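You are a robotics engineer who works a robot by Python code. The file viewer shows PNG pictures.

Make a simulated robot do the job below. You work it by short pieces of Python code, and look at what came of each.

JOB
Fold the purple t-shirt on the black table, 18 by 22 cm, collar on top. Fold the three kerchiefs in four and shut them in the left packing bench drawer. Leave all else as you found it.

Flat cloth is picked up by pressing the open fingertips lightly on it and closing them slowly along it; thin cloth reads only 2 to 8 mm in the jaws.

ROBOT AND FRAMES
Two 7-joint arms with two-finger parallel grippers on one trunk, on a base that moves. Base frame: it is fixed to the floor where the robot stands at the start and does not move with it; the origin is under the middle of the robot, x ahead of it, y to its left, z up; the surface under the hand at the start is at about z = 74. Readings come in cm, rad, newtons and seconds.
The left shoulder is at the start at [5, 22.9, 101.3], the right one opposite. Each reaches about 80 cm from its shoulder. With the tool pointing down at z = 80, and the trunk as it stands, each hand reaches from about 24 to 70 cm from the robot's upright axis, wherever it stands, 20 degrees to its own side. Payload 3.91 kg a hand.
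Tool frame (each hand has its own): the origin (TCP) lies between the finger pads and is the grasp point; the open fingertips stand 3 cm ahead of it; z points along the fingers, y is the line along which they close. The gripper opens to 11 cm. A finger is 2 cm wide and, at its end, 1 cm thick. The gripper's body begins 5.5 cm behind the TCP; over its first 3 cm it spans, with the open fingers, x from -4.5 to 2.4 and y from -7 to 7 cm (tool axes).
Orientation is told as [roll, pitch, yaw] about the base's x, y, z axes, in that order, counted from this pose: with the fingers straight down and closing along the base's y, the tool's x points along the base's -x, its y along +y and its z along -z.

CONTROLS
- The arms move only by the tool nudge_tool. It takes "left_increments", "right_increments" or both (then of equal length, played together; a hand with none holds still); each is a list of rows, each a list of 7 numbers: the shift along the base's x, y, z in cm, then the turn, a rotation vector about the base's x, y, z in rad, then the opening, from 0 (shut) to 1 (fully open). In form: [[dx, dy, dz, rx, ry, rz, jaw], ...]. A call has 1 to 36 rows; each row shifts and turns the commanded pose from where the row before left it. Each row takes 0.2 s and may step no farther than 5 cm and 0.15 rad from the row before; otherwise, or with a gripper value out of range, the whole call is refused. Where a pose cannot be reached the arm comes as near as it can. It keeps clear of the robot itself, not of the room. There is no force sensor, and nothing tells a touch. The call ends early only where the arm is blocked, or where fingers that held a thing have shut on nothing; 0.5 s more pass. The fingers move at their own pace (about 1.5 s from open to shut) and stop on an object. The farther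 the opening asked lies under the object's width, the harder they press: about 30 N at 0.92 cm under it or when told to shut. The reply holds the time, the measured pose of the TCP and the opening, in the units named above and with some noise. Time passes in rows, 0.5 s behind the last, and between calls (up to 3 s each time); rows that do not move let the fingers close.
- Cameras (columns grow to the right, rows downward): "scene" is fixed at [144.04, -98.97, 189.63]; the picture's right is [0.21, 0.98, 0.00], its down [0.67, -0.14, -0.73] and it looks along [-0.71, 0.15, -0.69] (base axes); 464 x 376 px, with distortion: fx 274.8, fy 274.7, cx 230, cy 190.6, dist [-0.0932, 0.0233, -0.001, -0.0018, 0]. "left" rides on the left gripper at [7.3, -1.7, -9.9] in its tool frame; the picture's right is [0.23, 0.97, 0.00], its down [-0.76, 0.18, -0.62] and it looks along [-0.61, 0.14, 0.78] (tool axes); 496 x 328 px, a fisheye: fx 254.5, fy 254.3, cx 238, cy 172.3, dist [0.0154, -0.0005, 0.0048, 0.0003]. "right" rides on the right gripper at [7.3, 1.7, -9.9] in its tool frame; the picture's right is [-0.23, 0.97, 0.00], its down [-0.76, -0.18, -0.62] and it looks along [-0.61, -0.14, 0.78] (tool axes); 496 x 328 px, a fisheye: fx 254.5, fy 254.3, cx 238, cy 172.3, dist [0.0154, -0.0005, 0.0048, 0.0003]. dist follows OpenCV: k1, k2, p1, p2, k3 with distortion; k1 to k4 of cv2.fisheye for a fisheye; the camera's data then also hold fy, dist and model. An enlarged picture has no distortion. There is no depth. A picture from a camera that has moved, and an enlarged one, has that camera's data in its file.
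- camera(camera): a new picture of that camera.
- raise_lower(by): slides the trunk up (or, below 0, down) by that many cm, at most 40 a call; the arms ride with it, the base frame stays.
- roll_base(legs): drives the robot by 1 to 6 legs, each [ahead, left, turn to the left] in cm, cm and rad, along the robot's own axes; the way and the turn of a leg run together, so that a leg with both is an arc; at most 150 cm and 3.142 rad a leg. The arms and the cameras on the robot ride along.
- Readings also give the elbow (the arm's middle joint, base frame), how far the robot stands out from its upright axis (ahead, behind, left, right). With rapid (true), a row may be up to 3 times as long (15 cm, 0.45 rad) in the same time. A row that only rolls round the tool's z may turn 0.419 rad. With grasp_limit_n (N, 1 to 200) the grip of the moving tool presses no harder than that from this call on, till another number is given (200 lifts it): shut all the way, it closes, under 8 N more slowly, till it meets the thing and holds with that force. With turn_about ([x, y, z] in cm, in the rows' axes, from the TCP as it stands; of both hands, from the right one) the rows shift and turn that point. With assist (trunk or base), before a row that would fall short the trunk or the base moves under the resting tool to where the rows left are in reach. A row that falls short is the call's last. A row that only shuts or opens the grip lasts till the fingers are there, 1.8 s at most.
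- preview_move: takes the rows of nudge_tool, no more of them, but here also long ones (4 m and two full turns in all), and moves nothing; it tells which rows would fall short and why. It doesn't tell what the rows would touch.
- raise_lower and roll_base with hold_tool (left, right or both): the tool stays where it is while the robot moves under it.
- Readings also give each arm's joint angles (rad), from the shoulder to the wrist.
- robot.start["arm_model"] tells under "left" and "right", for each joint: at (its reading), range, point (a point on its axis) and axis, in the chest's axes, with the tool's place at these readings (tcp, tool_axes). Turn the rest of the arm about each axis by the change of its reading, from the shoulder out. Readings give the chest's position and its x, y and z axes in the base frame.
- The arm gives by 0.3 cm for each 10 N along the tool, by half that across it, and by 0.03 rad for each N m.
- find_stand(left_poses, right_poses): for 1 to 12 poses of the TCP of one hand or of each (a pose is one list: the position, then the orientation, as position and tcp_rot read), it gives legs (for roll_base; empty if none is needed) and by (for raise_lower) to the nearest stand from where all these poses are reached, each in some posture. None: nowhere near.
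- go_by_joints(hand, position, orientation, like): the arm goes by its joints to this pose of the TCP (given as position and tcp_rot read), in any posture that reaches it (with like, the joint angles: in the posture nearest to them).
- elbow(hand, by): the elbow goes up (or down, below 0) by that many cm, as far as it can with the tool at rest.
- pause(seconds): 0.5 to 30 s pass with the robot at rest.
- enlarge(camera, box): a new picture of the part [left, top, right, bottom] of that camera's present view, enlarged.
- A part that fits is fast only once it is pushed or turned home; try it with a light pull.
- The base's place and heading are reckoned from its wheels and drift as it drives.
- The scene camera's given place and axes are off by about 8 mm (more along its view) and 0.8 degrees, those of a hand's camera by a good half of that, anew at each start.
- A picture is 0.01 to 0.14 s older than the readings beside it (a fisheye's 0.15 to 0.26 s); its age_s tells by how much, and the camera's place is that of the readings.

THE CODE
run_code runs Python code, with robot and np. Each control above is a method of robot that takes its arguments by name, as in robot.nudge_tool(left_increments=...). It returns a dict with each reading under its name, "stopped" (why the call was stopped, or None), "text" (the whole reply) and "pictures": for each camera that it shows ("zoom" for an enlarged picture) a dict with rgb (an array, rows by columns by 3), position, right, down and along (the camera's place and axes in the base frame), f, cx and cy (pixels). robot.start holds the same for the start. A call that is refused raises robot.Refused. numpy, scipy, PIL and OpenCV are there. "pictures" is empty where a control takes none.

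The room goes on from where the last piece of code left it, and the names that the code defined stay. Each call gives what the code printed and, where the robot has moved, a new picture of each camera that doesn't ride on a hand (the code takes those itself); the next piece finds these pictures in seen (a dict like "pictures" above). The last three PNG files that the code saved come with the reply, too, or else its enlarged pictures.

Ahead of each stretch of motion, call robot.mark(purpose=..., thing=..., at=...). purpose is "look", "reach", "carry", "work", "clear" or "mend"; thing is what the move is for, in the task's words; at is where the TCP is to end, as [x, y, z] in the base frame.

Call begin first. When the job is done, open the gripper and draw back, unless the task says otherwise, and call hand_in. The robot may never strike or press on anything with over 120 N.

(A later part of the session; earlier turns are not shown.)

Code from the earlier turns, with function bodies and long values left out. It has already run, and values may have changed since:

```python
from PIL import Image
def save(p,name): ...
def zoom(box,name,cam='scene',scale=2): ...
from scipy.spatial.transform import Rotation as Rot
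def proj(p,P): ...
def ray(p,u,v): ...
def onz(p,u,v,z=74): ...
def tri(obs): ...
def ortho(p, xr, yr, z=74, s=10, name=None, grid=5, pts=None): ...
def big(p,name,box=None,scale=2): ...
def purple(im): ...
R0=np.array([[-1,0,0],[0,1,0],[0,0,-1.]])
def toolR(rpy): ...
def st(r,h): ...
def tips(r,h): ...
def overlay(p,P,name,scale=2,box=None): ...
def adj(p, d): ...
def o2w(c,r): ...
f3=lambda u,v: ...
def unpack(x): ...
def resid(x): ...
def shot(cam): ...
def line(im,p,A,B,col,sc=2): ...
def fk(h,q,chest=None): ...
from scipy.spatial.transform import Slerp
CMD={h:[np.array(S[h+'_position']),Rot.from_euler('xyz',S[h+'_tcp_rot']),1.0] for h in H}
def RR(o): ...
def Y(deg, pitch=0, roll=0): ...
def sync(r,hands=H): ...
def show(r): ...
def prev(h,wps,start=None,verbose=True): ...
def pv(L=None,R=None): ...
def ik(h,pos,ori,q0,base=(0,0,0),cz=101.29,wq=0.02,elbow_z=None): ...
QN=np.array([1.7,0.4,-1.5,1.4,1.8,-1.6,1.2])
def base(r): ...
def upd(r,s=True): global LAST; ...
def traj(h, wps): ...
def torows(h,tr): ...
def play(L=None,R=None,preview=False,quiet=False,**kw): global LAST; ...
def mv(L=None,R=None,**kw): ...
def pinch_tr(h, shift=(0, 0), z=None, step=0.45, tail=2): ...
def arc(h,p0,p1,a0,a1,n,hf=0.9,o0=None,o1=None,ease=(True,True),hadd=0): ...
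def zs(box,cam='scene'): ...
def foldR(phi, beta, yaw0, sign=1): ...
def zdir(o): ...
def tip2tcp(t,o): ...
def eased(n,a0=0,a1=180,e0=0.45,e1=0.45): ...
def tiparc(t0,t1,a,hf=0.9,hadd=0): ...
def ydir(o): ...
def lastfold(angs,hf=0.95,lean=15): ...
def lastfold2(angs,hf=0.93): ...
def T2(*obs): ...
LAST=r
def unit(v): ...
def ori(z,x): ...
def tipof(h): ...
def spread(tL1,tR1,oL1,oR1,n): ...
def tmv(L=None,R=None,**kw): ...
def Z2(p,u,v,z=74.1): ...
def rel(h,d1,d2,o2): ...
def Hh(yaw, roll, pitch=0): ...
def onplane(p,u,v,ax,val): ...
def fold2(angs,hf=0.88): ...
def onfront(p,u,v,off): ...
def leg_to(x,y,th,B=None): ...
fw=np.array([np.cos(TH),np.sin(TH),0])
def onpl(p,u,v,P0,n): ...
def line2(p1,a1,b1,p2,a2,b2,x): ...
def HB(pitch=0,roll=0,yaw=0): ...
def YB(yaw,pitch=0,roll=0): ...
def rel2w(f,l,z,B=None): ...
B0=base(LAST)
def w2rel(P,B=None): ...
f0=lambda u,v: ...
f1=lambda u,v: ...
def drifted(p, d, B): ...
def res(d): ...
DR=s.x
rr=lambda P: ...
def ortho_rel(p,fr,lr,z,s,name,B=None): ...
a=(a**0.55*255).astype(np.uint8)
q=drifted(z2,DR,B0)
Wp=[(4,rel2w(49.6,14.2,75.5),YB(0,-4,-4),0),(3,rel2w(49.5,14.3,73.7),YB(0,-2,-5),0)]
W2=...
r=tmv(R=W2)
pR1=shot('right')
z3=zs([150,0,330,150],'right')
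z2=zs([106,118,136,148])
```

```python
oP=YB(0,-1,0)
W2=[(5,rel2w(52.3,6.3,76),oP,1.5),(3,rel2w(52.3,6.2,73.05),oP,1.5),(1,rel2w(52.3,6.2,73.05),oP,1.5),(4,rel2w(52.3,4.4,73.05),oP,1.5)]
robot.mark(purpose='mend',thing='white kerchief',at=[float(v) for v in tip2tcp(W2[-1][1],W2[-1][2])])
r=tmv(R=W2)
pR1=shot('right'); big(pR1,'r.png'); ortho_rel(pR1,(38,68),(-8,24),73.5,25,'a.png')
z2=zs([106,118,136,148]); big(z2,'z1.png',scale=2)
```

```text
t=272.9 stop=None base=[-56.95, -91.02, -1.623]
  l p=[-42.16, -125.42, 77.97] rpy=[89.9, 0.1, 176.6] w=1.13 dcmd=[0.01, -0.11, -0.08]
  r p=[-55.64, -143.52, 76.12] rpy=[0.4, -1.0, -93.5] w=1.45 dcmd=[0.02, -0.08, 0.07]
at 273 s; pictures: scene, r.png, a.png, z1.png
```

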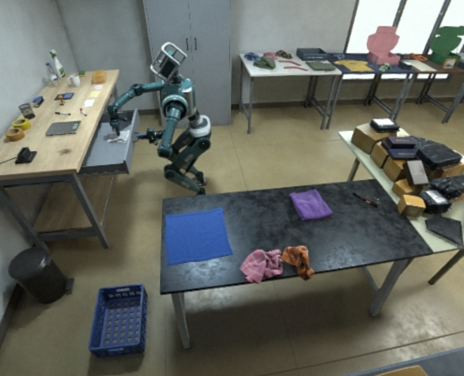

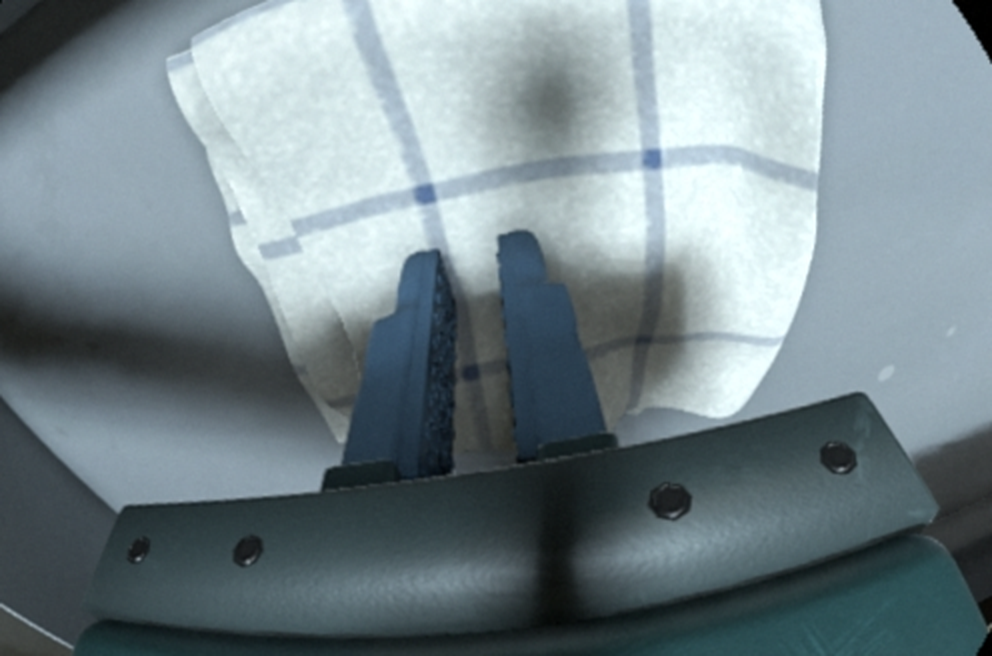

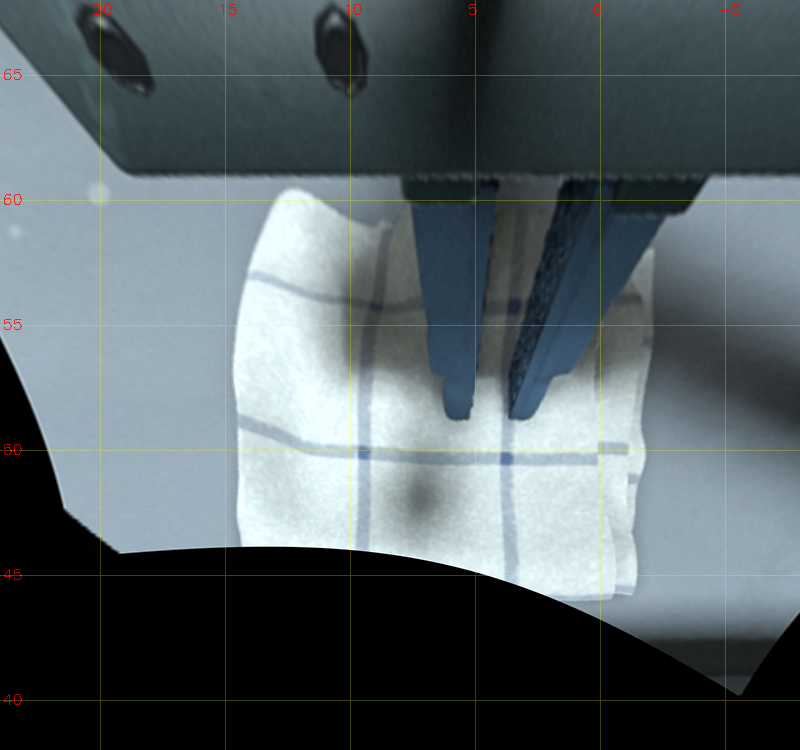

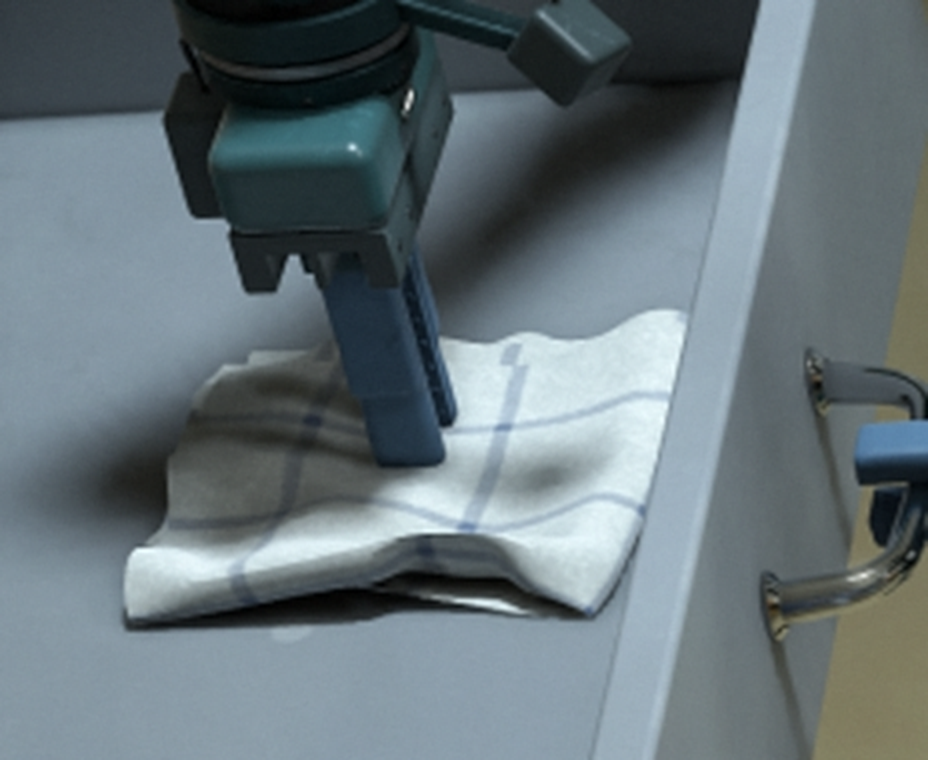

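```python
oP=YB(0,-1,0)
W2=[(9,rel2w(52.8,-6.8,73.05),oP,1.5),(1,rel2w(52.8,-7,73.1),oP,1.5),(3,rel2w(52.8,-7,78),oP,1.5),(5,rel2w(50,-11,93),YB(0,-5,0),1.5)]
r=tmv(R=W2,preview=True)
if 'short' not in r['text']:
    robot.mark(purpose='carry',thing='white kerchief',at=[float(v) for v in tip2tcp(W2[1][1],W2[1][2])])
    r=tmv(R=W2[:2]); 
    robot.mark(purpose='clear',thing='white kerchief',at=[float(v) for v in tip2tcp(W2[-1][1],W2[-1][2])])
    r=tmv(R=W2[2:])
    pR1=shot('right'); ortho_rel(pR1,(38,68),(-22,10),73.5,25,'a.png')
    z2=zs([104,108,140,144]); big(z2,'z1.png',scale=2)
print(QN, robot.start['left_joint angles'],robot.start['right_joint angles'],robot.start['left_position'],robot.start['left_tcp_rot'])
```

```text
preview: every row is in reach
right 18 rows; max step 3.91 cm 0.014 rad
t=275.4 stop=None base=[-56.95, -91.02, -1.623]
  l p=[-42.16, -125.41, 77.97] rpy=[89.9, 0.1, 176.5] w=1.13 dcmd=[0.01, -0.1, -0.08]
  r p=[-67.08, -143.33, 76.07] rpy=[0.4, -1.0, -93.5] w=1.45 dcmd=[-0.01, -0.07, -0.03]
t=277.5 stop=None base=[-56.95, -91.02, -1.623]
  l p=[-42.16, -125.41, 77.97] rpy=[89.9, 0.1, 176.5] w=1.13 dcmd=[0.01, -0.1, -0.08]
  r p=[-70.92, -140.09, 95.94] rpy=[0.0, -5.0, -93.5] w=1.45 dcmd=[-0.04, -0.07, -0.05]
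[ 1.7  0.4 -1.5  1.4  1.8 -1.6  1.2] [1.948, 0.312, -1.573, 1.478, -1.225, 1.712, -1.95] [-0.483, 2.25, 0.536, 1.628, 2.164, -1.491, 0.38] [45.81, 3.71, 98.34] [-0.002, -0.003, 0.003]
at 277 s; pictures: scene, a.png, z1.png
```

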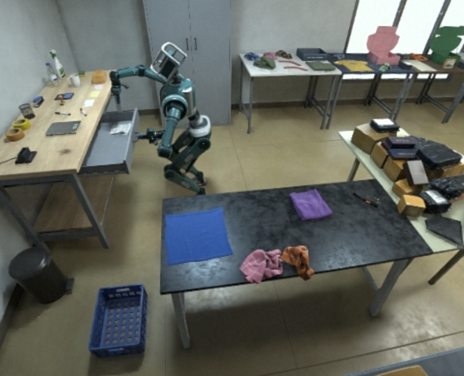

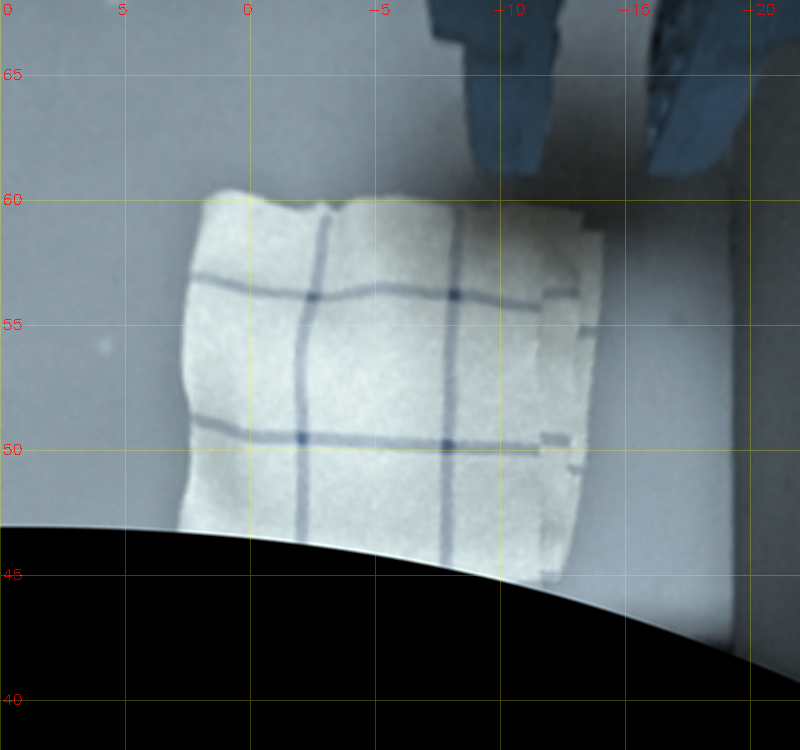

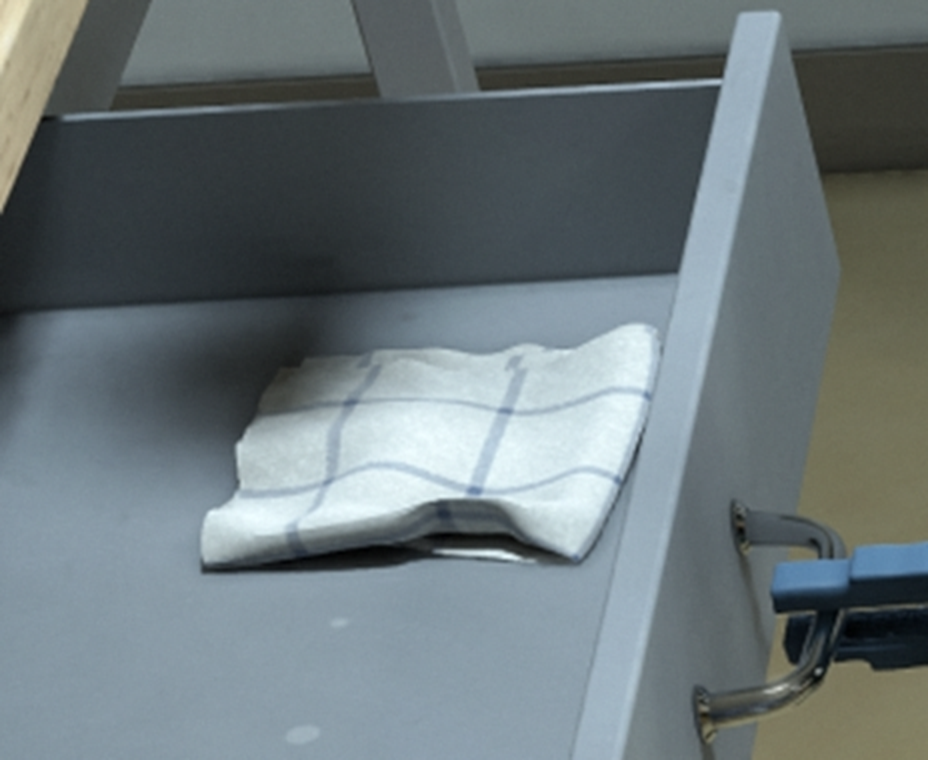

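```python
qL=np.array(LAST['left_joint angles']); print(qL)
Bn=B0.copy(); Bn[:2]-=22*fw[:2]
def follow(h,W,q,B,p0,o0,n=4,ez=None):
    for (p,o) in W:
        sl=Slerp([0,1],Rot.concatenate([o0,o]))
        for s in np.linspace(0,1,n+1)[1:]:
            q,e,el=ik(h,p0+(p-p0)*s,sl(s),q,base=B,elbow_z=ez)
        print(q.round(2),round(e,2),el.round(1)); p0,o0=p,o
    return q
p0=CMD['left'][0]-22*fw
W=[(rel2w(42,20,84,Bn),HB(20,-170)),(rel2w(46,22,92,Bn),HB(45,-150)),(rel2w(46,22,97,Bn),YB(-40,-20)),(rel2w(46,22,97,Bn),YB(0,-15))]
follow('left',W,qL,Bn,p0,CMD['left'][1])
print()
W=[(rel2w(44,18,86,Bn),HB(15,-180,-25)),(rel2w(48,16,94,Bn),HB(35,-180,-50)),(rel2w(46,18,97,Bn),YB(-90,-15,-20)),(rel2w(46,22,97,Bn),YB(-45,-15)),(rel2w(46,22,97,Bn),YB(0,-15))]
follow('left',W,qL,Bn,p0,CMD['left'][1])
for yaw in (-90,0,90):
    print(yaw,ik('left',rel2w(46,22,97,Bn),YB(yaw,-15),QN,base=Bn))
```

```text
[ 0.468  0.915 -1.656  2.393 -1.169 -1.576  0.106]
[-0.18 -0.4  -0.    2.51 -0.07 -1.09 -2.11] 0.35 [  1.7  10.8 -28.4]
[ 0.59 -0.4   0.14  2.32 -0.4  -2.01 -2.51] 0.5 [ 22.6  11.1 -22.7]
[ 0.76 -0.4   0.13  2.09 -0.64 -2.01 -1.16] 9.08 [ 26.1  11.  -19.5]
[ 0.78 -0.4   0.15  2.03 -0.69 -2.01 -0.49] 10.32 [ 26.6  11.1 -18.9]

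[ 1.03  1.28 -1.45  2.43 -0.17 -0.72 -0.08] 0.0 [14.3 52.1 -5.3]
[ 1.61  1.17 -1.49  2.1   1.57 -0.7  -1.48] 0.0 [19.  50.6  0.7]
[ 1.87  0.96 -1.52  1.91  1.81 -1.36 -0.55] 0.0 [23.5 47.2  5.9]
[ 1.99  0.89 -1.64  1.89  1.69 -1.59  0.21] 0.0 [24.2 45.8  8.5]
[ 2.01  0.89 -1.66  1.89  1.69 -1.58  0.99] 0.0 [24.  45.8  8.8]
-90 (array([ 1.833,  0.891, -1.436,  1.894,  1.615, -1.698, -0.572]), 4.560672000757948e-05, array([25.239, 45.759,  5.707]))
0 (array([ 1.849,  0.892, -1.456,  1.894,  1.622, -1.687,  0.998]), 1.805068703484966e-05, array([25.131, 45.784,  5.981]))
90 (array([ 1.87 ,  0.894, -1.483,  1.894,  1.632, -1.673,  2.569]), 4.504289084061614e-05, array([24.985, 45.811,  6.356]))
at 277 s; pictures: none, as the robot has not moved
```

```python
robot.mark(purpose='clear',thing='left drawer handle',at=[float(v) for v in CMD['left'][0]-22*fw])
r=mv(L=[(2,None,None,4.2)])
r=upd(robot.roll_base(legs=[[-20,0,0]]))
Bn=base(r)
WL=[(6,rel2w(44,18,86),HB(15,-180,-25),4),(6,rel2w(47,17,95),HB(35,-180,-50),4),(7,rel2w(46,19,100),YB(-80,-15,-20),4),(7,rel2w(47,20,101),YB(-10,-18),4)]
WR=[(26,rel2w(47,-20,101),YB(10,-18),4)]
r=mv(L=WL,R=WR,preview=True)
z2=zs([230,230,325,295]); big(z2,'z1.png',scale=2)
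```

```text
t=278.4 stop=None base=[-56.95, -91.02, -1.623]
  l p=[-42.12, -125.35, 78.09] rpy=[89.9, 0.0, 176.5] w=4.21 dcmd=[0.05, -0.04, 0.04]
  r p=[-70.87, -140.1, 95.93] rpy=[0.0, -5.0, -93.5] w=1.45 dcmd=[0.01, -0.08, -0.06]
t=280.2 stop=None base=[-56.06, -71.54, -1.621]
  l p=[-41.1, -105.69, 78.07] rpy=[90.0, 0.0, 176.6] w=4.21 dcmd=[0.0, 0.0, 0.0]
  r p=[-69.9, -120.51, 95.97] rpy=[0.0, -5.0, -93.4] w=1.45 dcmd=[0.0, 0.0, 0.0]
preview: every row is in reach
left 26 rows; max step 2.78 cm 0.173 rad
right 26 rows; max step 0.56 cm 0.011 rad
at 280 s; pictures: scene, z1.png
```

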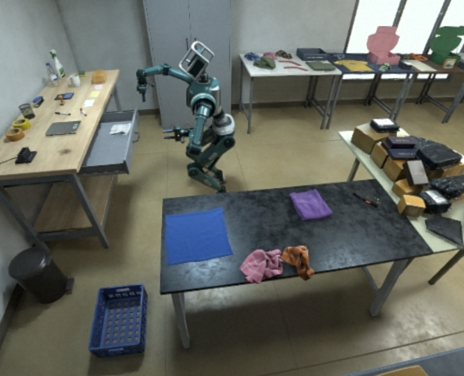

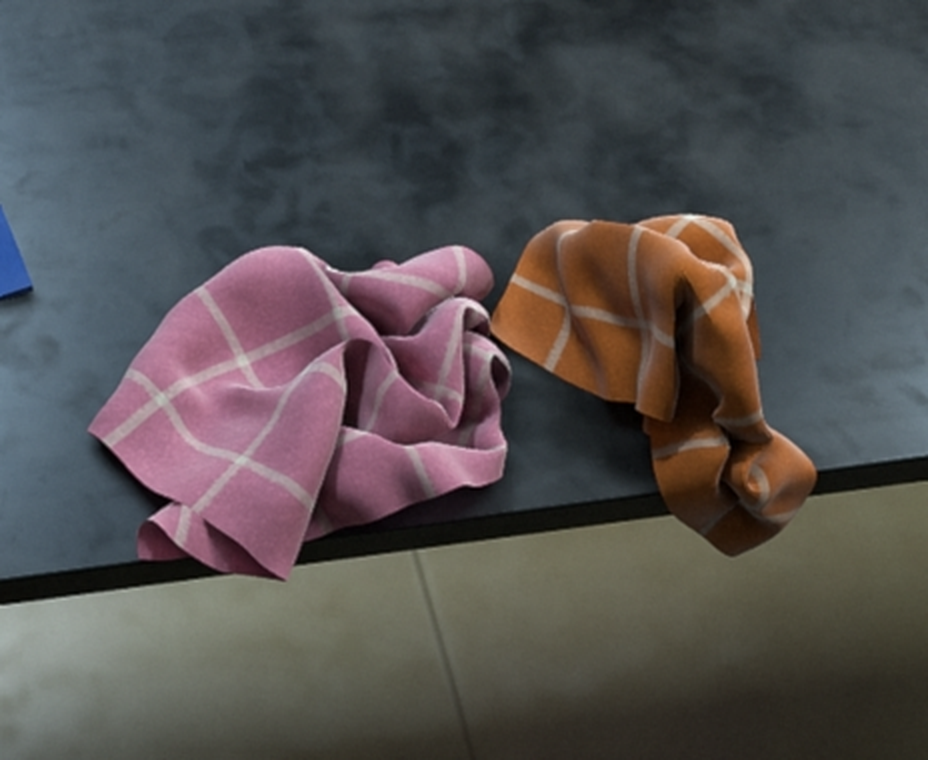

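```python
WL=[(6,rel2w(44,18,86),HB(15,-180,-25),4),(6,rel2w(47,17,95),HB(35,-180,-50),4),(7,rel2w(46,19,100),YB(-75,-15,-20),4),(8,rel2w(47,20,101),YB(-20,-18),4)]
WR=[(27,rel2w(49,-20,99),YB(0,-20),4)]
r=mv(L=WL,R=WR,preview=True)
robot.mark(purpose='reach',thing='pink kerchief',at=[78.,-78.,77.])
if 'short' not in r['text']:
    r=mv(L=WL,R=WR); print(r['left_joint angles'])
    c=np.array([B0[0],B0[1],0]); tgt=Rot.from_euler('z',-DR[2]).apply(np.array([8,-58,0])-c-[DR[0],DR[1],0])+c
    leg=leg_to(tgt[0],tgt[1],-DR[2]); print(tgt,leg)
    r=upd(robot.roll_base(legs=[leg]))
    pL=shot('left'); pR=shot('right'); big(pL,'l.png'); big(pR,'r.png')
    z2=zs([190,150,350,290]); overlay(z2,np.vstack([tips(r,'left'),tips(r,'right')]),'a.png')
```

```text
preview: every row is in reach
left 27 rows; max step 2.78 cm 0.184 rad
right 27 rows; max step 0.48 cm 0.010 rad
Traceback (most recent call last):
  File "code138", line 6, in <module>
    r=mv(L=WL,R=WR); print(r['left_joint angles'])
  File "code15", line 41, in mv
    return play(traj('left',L) if L else None,traj('right',R) if R else None,**kw)
  File "code15", line 34, in play
    r=robot.nudge_tool(**{h+'_increments':torows(h,t) for h,t in part.items()},**kw); LAST=r
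Refused: row 13 steps farther than a row can; nothing moved
at 280 s; pictures: scene
```

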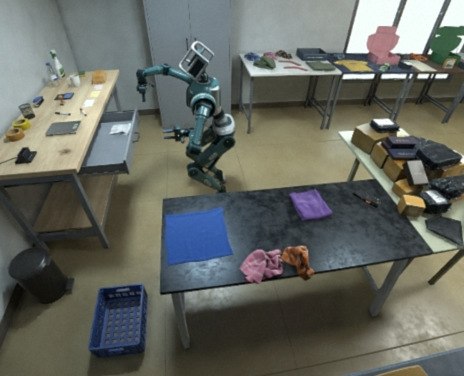

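```python
WL=[(5,rel2w(44,18,86),HB(15,-180,-25),4),(5,rel2w(47,17,95),HB(35,-180,-50),4),(9,rel2w(46,19,100),YB(-75,-15,-20),4),(8,rel2w(47,20,101),YB(-20,-18),4)]
WR=[(27,rel2w(49,-20,99),YB(0,-20),4)]
r=mv(L=WL,R=WR,preview=True)
robot.mark(purpose='reach',thing='pink kerchief',at=[78.,-78.,77.])
if 'short' not in r['text']:
    r=mv(L=WL,R=WR); print(r['left_joint angles'])
    c=np.array([B0[0],B0[1],0]); tgt=Rot.from_euler('z',-DR[2]).apply(np.array([8,-58,0])-c-[DR[0],DR[1],0])+c
    leg=leg_to(tgt[0],tgt[1],-DR[2]); print(tgt,leg)
    r=upd(robot.roll_base(legs=[leg]))
    pL=shot('left'); pR=shot('right'); big(pL,'l.png'); big(pR,'r.png')
    z2=zs([190,150,350,290]); overlay(z2,np.vstack([tips(r,'left'),tips(r,'right')]),'a.png')
```

```text
preview: every row is in reach
left 27 rows; max step 3.33 cm 0.143 rad
right 27 rows; max step 0.48 cm 0.010 rad
t=286.7 stop=None base=[-55.81, -71.2, -1.631]
  l p=[-38.8, -119.57, 100.99] rpy=[6.3, -17.1, -114.3] w=3.91 dcmd=[0.08, 0.07, -0.01]
  r p=[-78.86, -119.24, 99.07] rpy=[0.1, -20.1, -93.3] w=3.84 dcmd=[0.07, 0.03, 0.07]
[2.159, 0.803, -1.749, 1.824, 1.759, -1.541, 0.646]
[ 13.008 -58.222   0.   ] [41.13024201121175, 66.41893522609769, 1.6021239737047397]
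t=293.0 stop=None base=[13.62, -59.45, -0.068]
  l p=[61.99, -43.39, 100.97] rpy=[6.3, -17.1, -25.3] w=3.91 dcmd=[0.0, 0.0, 0.0]
  r p=[61.0, -83.36, 99.02] rpy=[0.1, -20.1, -4.3] w=3.84 dcmd=[0.0, 0.0, 0.0]
at 293 s; pictures: scene, l.png, r.png, a.png
```

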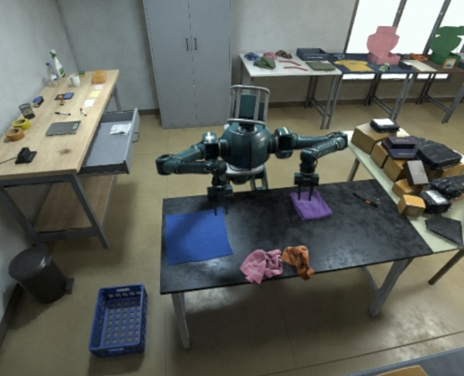

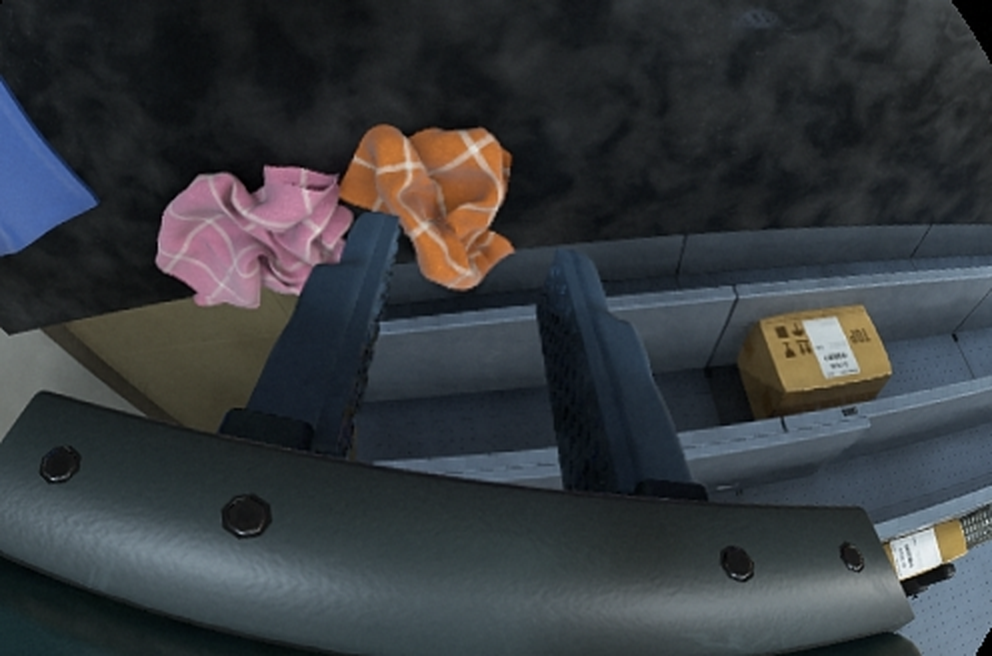

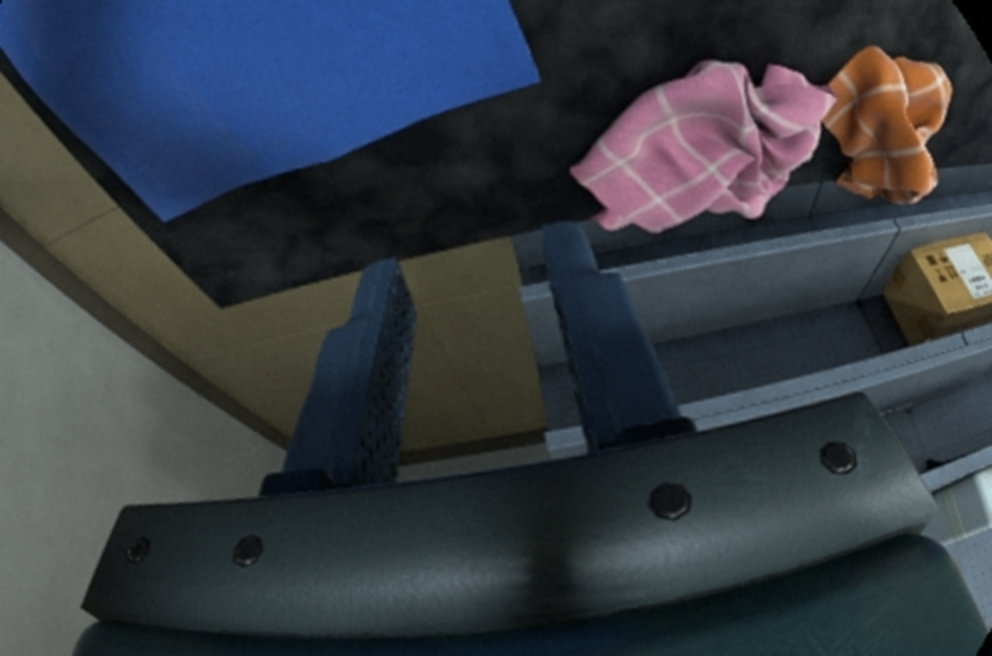

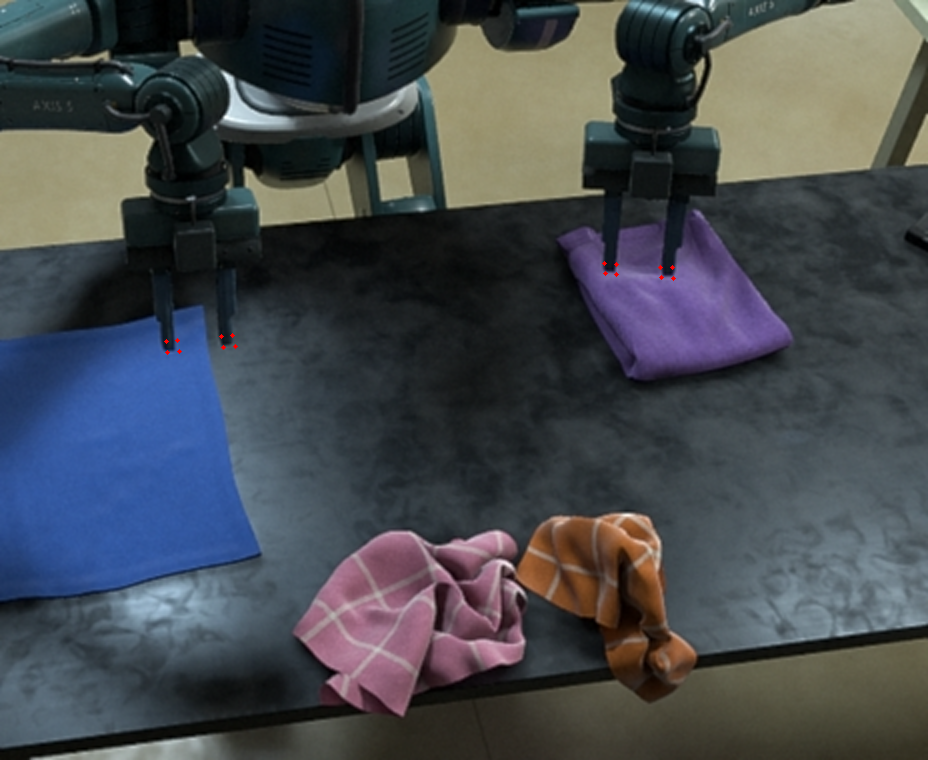

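```python
print(LAST['text'][:900])
zR=zs([265,40,365,130],'right'); big(zR,'a.png')
zS=zs([232,243,274,290]); big(zS,'b.png')
zL=zs([65,70,185,165],'left'); big(zL,'c.png')
```

```text
time: 293.0
left_position: [61.99, -43.39, 100.97]
left_tcp_rot: [0.11, -0.298, -0.442]
left_grip_width: 3.91
left_joint angles: [2.159, 0.803, -1.749, 1.824, 1.759, -1.541, 0.646]
left_elbow: [40.79, -17.62, 113.9]
right_position: [61.0, -83.36, 99.02]
right_tcp_rot: [0.002, -0.351, -0.075]
right_grip_width: 3.84
right_joint angles: [1.871, 0.824, -1.457, 1.817, 1.555, -1.655, 0.995]
right_elbow: [36.81, -105.59, 108.29]
trunk travel left (down, up): [-23.5, 26.8]
robot x, y, heading: [13.62, -59.45, -0.068]
stands out: [51.0, 30.0, 50.0, 51.0]
chest position: [13.45, -59.61, 101.44]
chest axes: [[0.9975, -0.0701, 0.0002], [0.0701, 0.9975, 0.0], [-0.0002, 0.0, 1.0]]
cut short: leg 1
at 293 s; pictures: a.png, b.png, c.png
```

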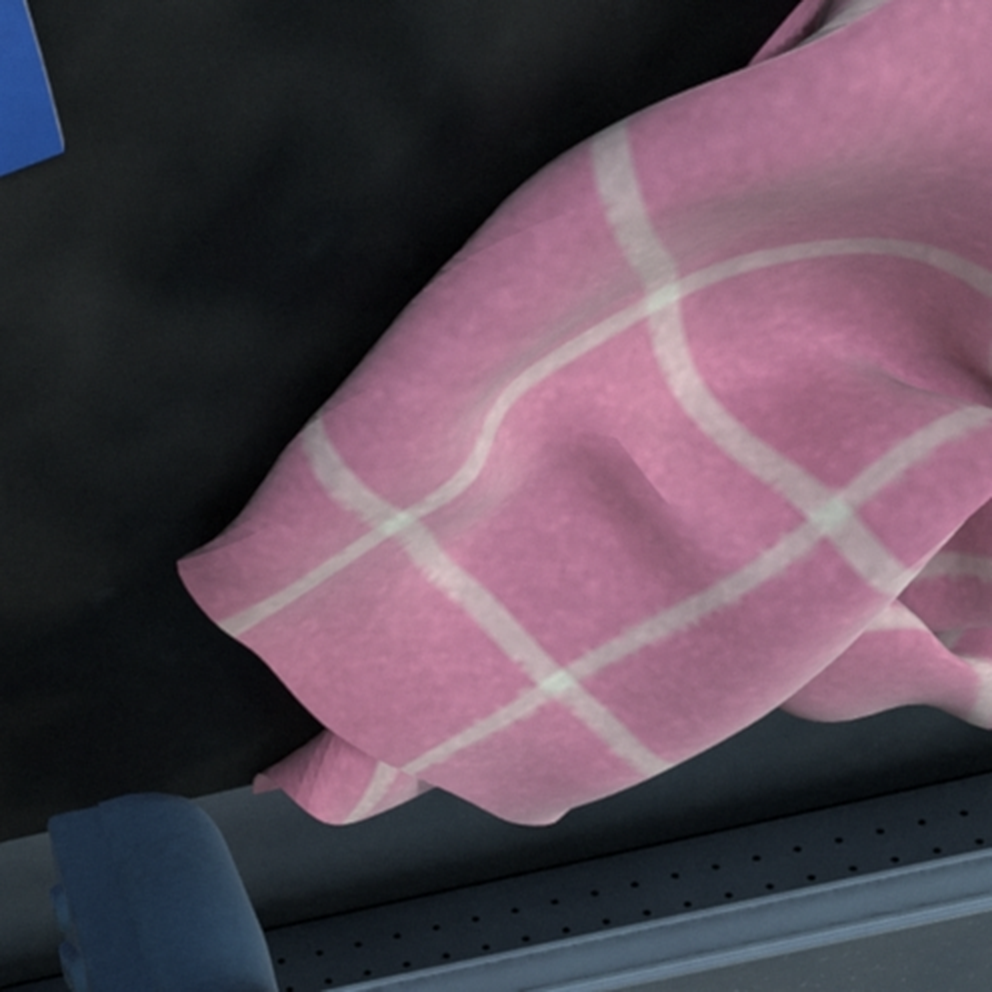

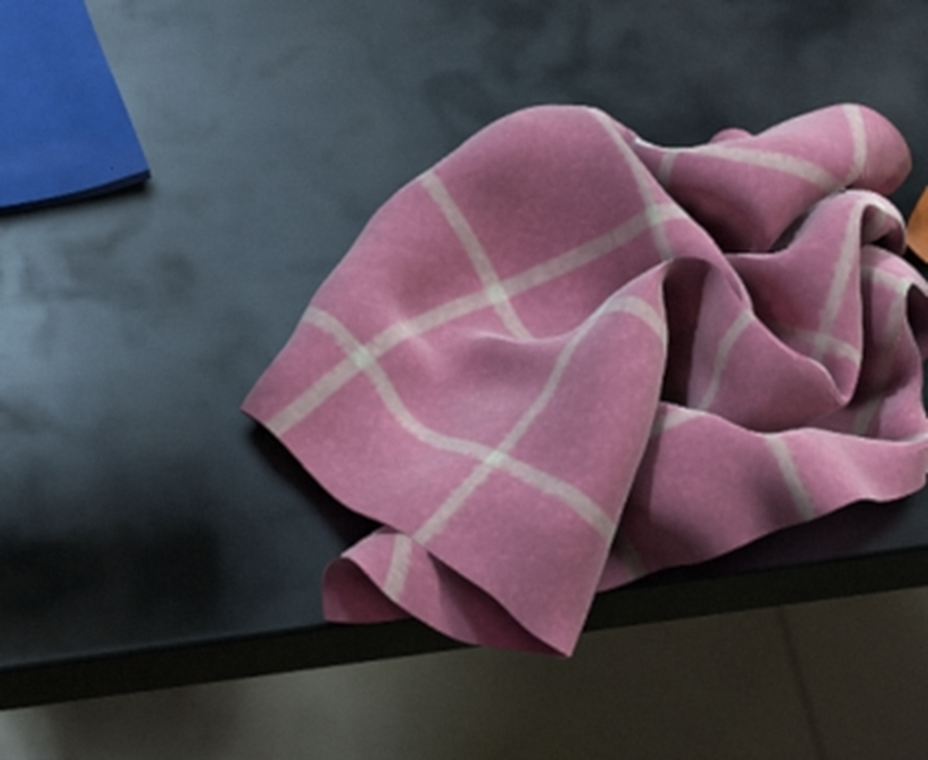

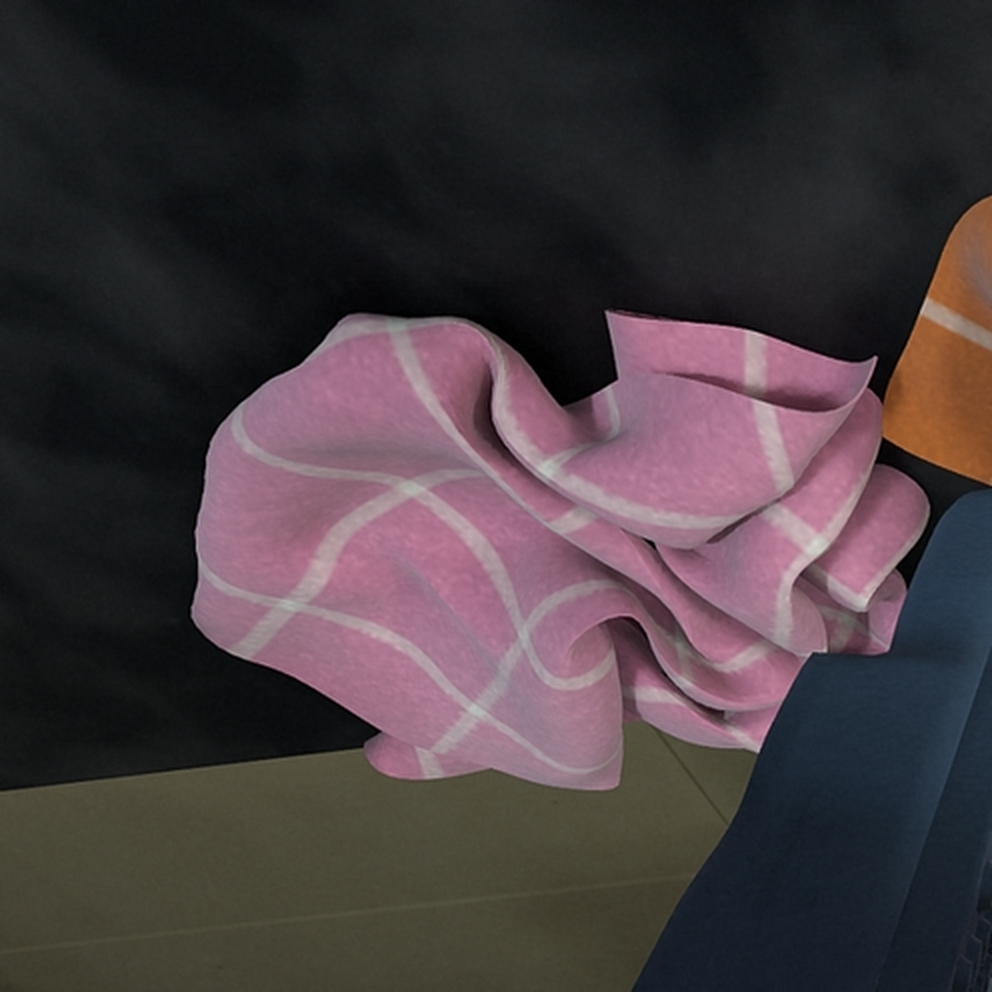

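```python
zR2=zs([350,10,430,90],'right'); big(zR2,'a.png')
zL2=zs([115,65,185,125],'left'); big(zL2,'c.png')
Cfar=T2((zS,570,657),(zR,555,823)); T2((zS,570,657),(zL,619,789))
T2((zS,493,459),(zR,557,683)); T2((zS,493,459),(zL,478,710))
T2((zS,241,409),(zR,178,567))
```

```text
[ 88.4  -71.12  74.56] [0.09 0.09]
[ 88.45 -71.16  74.8 ] [0.09 0.09]
[ 82.61 -71.78  75.94] [0.01 0.01]
[ 82.66 -71.86  76.09] [0.05 0.05]
[ 78.58 -78.43  74.34] [0.03 0.03]
at 293 s; pictures: a.png, c.png
```

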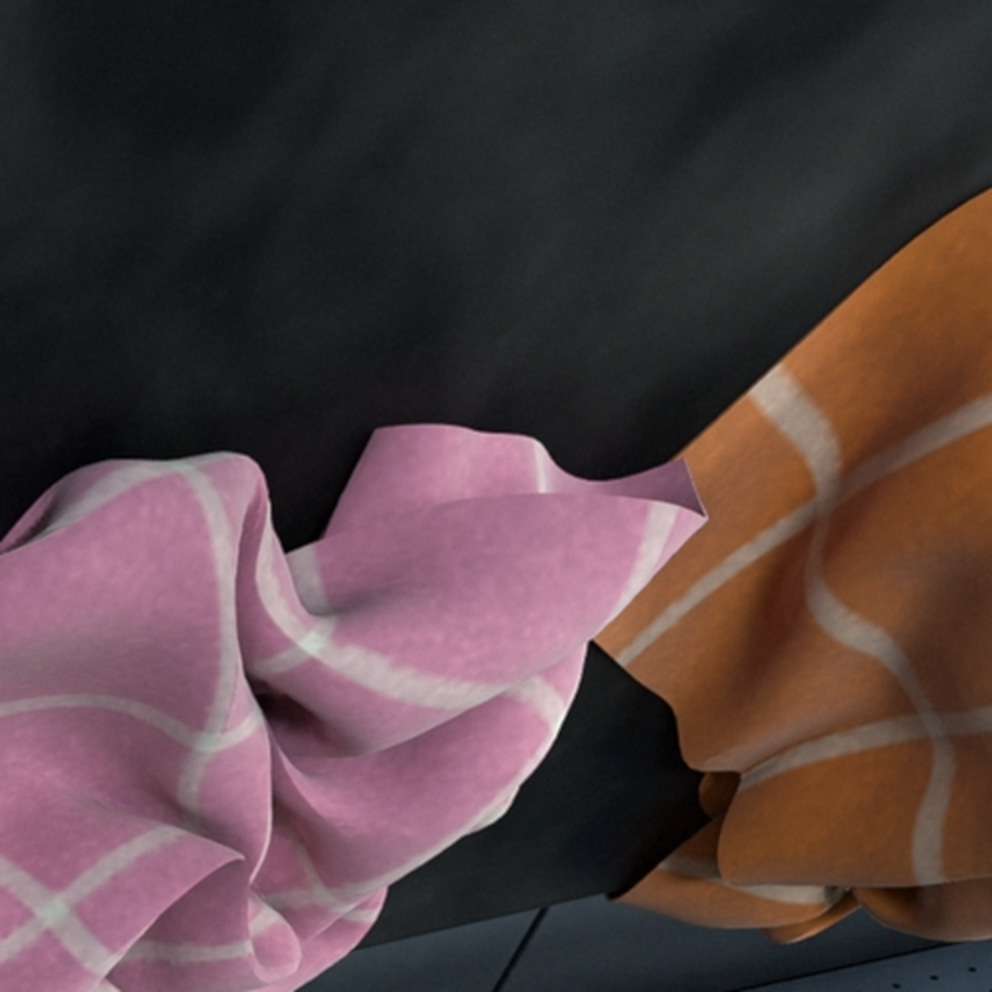

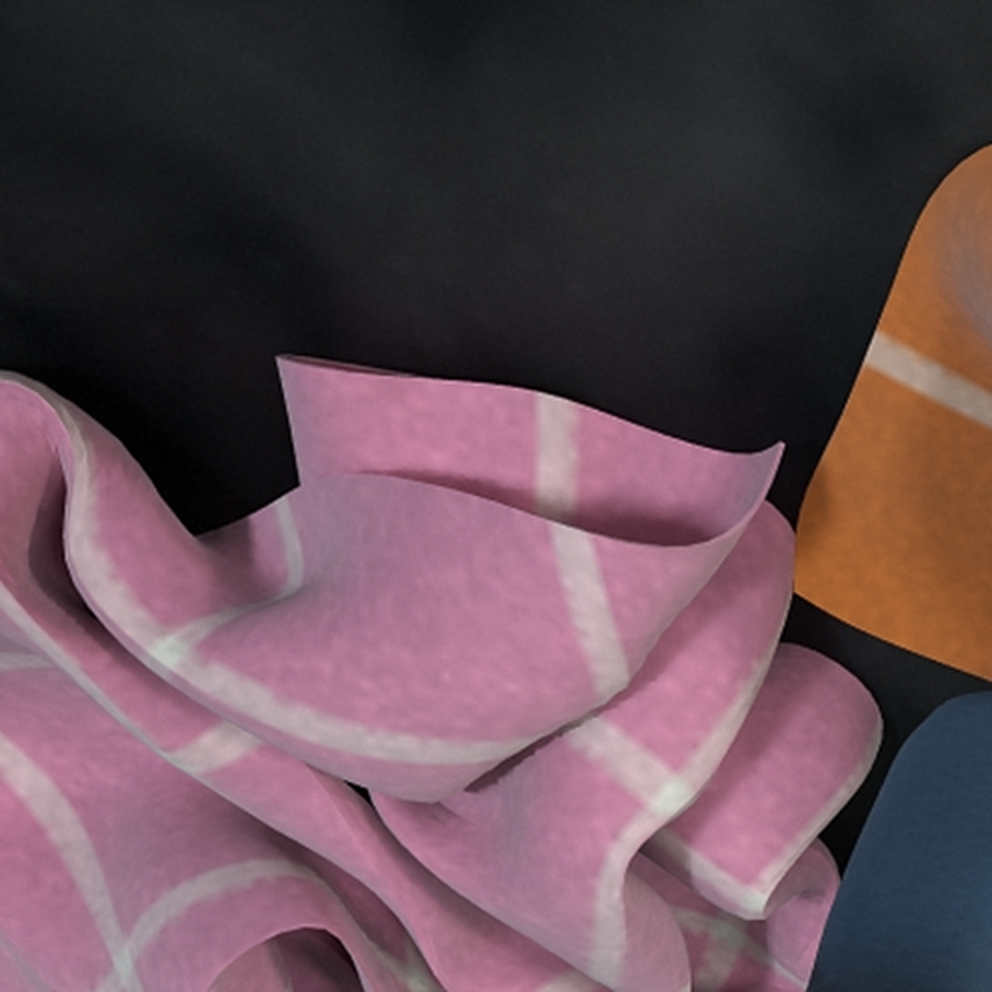

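```python
print('+y edge'); A1=T2((zS,612,535),(zR,660,771)); A2=T2((zS,665,335),(zR,897,590))
print('-y edge'); B1=T2((zS,418,543),(zR,405,772)); T2((zS,418,543),(zL,438,752)); B2=T2((zS,275,432),(zR,233,634))
print('crossings'); X1=T2((zS,493,459),(zR,557,683)); X2=T2((zS,360,353),(zR,400,520)); X3=T2((zS,497,295),(zR,660,298))
print(np.linalg.norm(X1-X2),np.linalg.norm(X2-X3),np.linalg.norm(Cfar-A1),np.linalg.norm(Cfar-B1),np.linalg.norm(A1-A2),np.linalg.norm(B1-B2))
print('table edge'); Z2(zS,0,668); Z2(zS,320,630); Z2(zS,620,588); Z2(zS,927,545)
print('lower flap'); T2((zS,325,620),(zR,254,792)); T2((zS,394,597),(zR,352,820))
print('orange corner'); Z2(zL2,795,595,74.2)
zO=zs([272,238,316,284]); big(zO,'b.png')
zL3=zs([160,50,270,155],'left'); big(zL3,'c.png')
```

```text
+y edge
[ 85.81 -69.37  76.1 ] [0.25 0.25]
[ 80.73 -66.26  77.7 ] [0.18 0.18]
-y edge
[ 84.52 -74.59  75.45] [0.04 0.04]
[ 84.54 -74.66  75.63] [0.09 0.09]
[ 79.93 -77.69  75.03] [0.01 0.01]
crossings
[ 82.61 -71.78  75.94] [0.01 0.01]
[ 78.05 -74.58  75.37] [0.03 0.03]
[ 76.16 -69.72  73.99] [0.04 0.04]
5.375324592007516 5.398939920336618 3.4879715630515786 5.286238171115893 6.167910501434262 5.552212864152855
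table edge
[ 85.15 -87.08  74.1 ]
[ 85.88 -77.78  74.1 ]
[ 86.39 -68.87  74.1 ]
[ 86.91 -59.6   74.1 ]
lower flap
[ 85.54 -77.54  73.97] [0. 0.]
[ 85.87 -75.67  75.17] [0.05 0.05]
orange corner
[ 77.5  -57.01  74.2 ]
at 293 s; pictures: b.png, c.png
```

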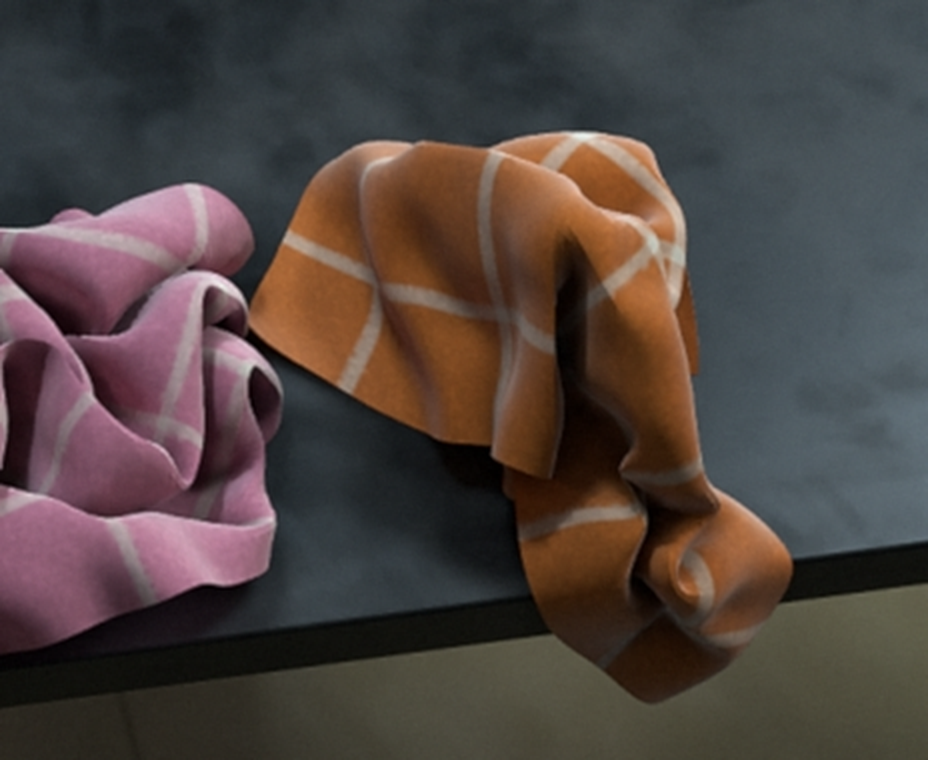

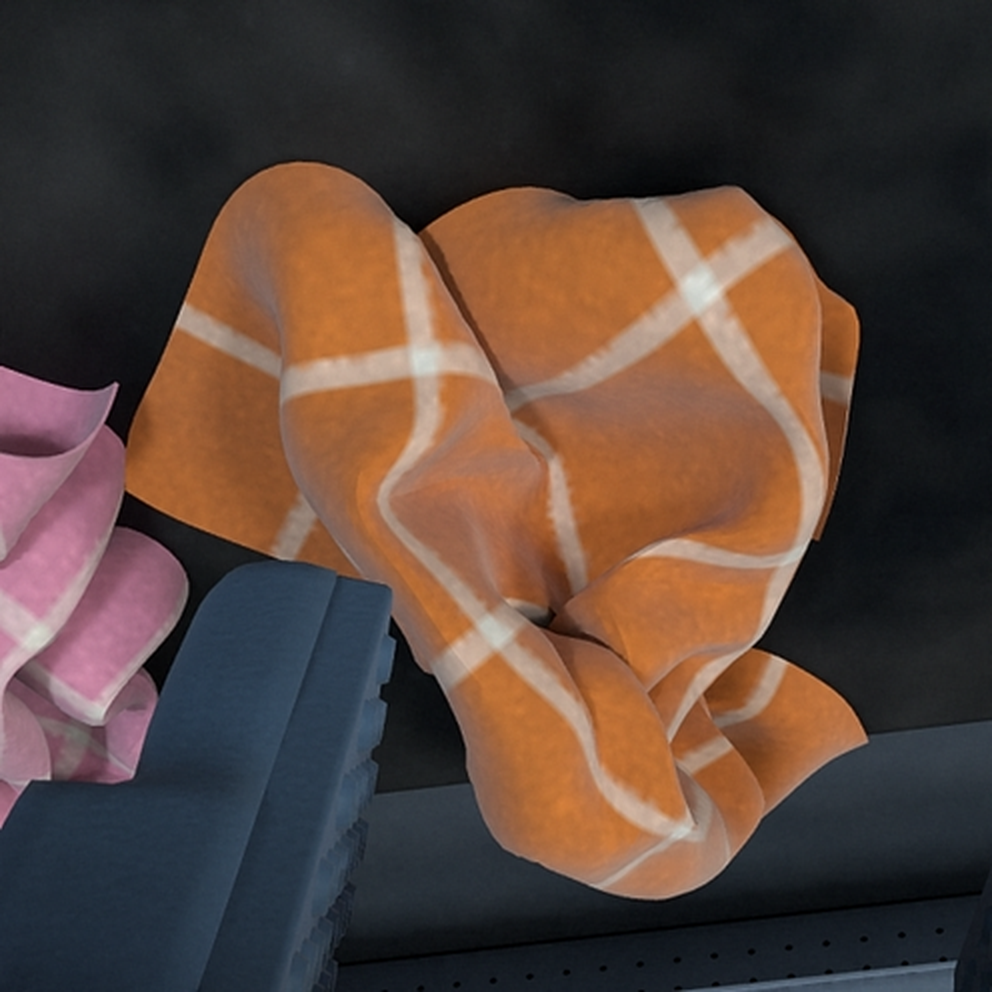

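```python
o1=Y(-12,-30); o2=Y(-28,-10)
W1=[(7,[77.5,-72.5,82],o1,1.0),(4,[79.3,-71.2,74.85],o1,1.0)]
W2=[(12,[60.3,-71,74.55],o2,1.0)]
r=tmv(R=W1+W2,preview=True)
if 'short' not in r['text']:
    robot.mark(purpose='reach',thing='pink kerchief',at=[float(v) for v in tip2tcp(W1[-1][1],o1)])
    r=tmv(R=W1)
    print(tips(r,'right')[:,2].min())
    zS=zs([225,225,300,292]); big(zS,'b.png')
```

```text
preview: every row is in reach
right 23 rows; max step 4.21 cm 0.037 rad
t=295.8 stop=None base=[13.63, -59.44, -0.068]
  l p=[62.01, -43.37, 100.96] rpy=[6.3, -17.1, -25.3] w=3.91 dcmd=[0.02, 0.02, -0.01]
  r p=[77.79, -71.15, 77.41] rpy=[6.9, -29.3, -13.9] w=1.15 dcmd=[-0.01, 0.05, -0.04]
74.15921788321097
at 296 s; pictures: scene, b.png
```

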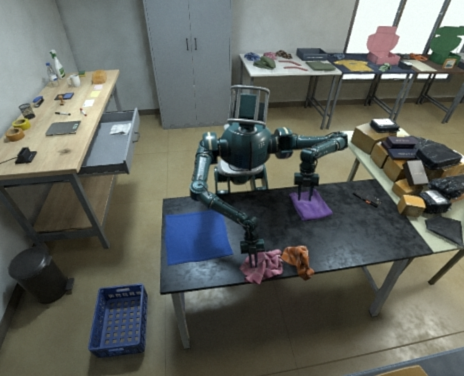

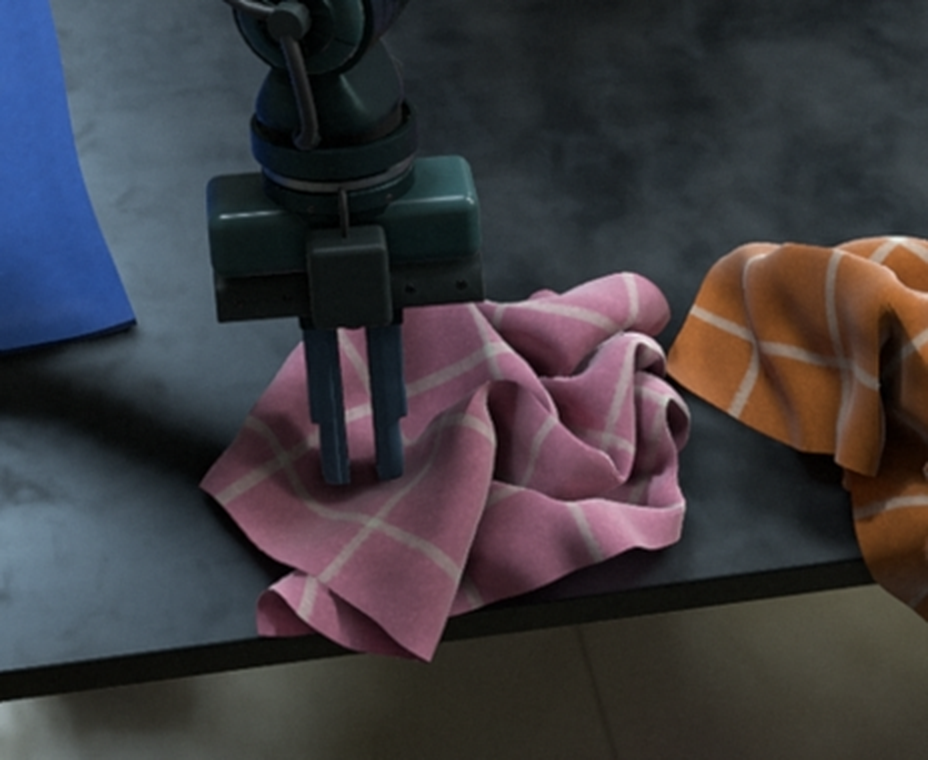

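```python
def lowoff(o,w):
    Rm=o.as_matrix()@R0; return -min((Rm@np.array([a,s*(w/2+1),0]))[2] for a in(-1,1) for s in(-1,1))
r=tmv(R=[(1,[79.3,-71.2,73.8+lowoff(o1,1.1)],o1,1.0)])
d=r['right_position'][2]-CMD['right'][0][2]
if d>0.05:
    robot.mark(purpose='carry',thing='pink kerchief',at=[60.,-71.,77.2])
    om=Y(-20,-20)
    r=tmv(R=[(6,[70,-71.1,73.85+lowoff(om,1.1)],om,1.0),(6,[60.5,-71,73.9+lowoff(o2,1.1)],o2,1.0)])
zS=zs([225,205,300,292]); big(zS,'b.png')
pL=shot('left'); big(pL,'l.png')
```

```text
t=296.3 stop=None base=[13.62, -59.44, -0.068]
  l p=[61.97, -43.36, 100.99] rpy=[6.3, -17.1, -25.3] w=3.91 dcmd=[-0.02, 0.03, 0.02]
  r p=[77.81, -71.17, 77.3] rpy=[7.0, -29.5, -13.9] w=1.15 dcmd=[0.01, 0.03, 0.25]
t=299.4 stop=None base=[13.62, -59.44, -0.068]
  l p=[61.99, -43.36, 100.99] rpy=[6.3, -17.1, -25.3] w=3.91 dcmd=[0.0, 0.03, 0.02]
  r p=[60.05, -70.93, 77.33] rpy=[4.8, -8.9, -28.2] w=1.15 dcmd=[0.07, 0.07, 0.2]
at 299 s; pictures: scene, b.png, l.png
```

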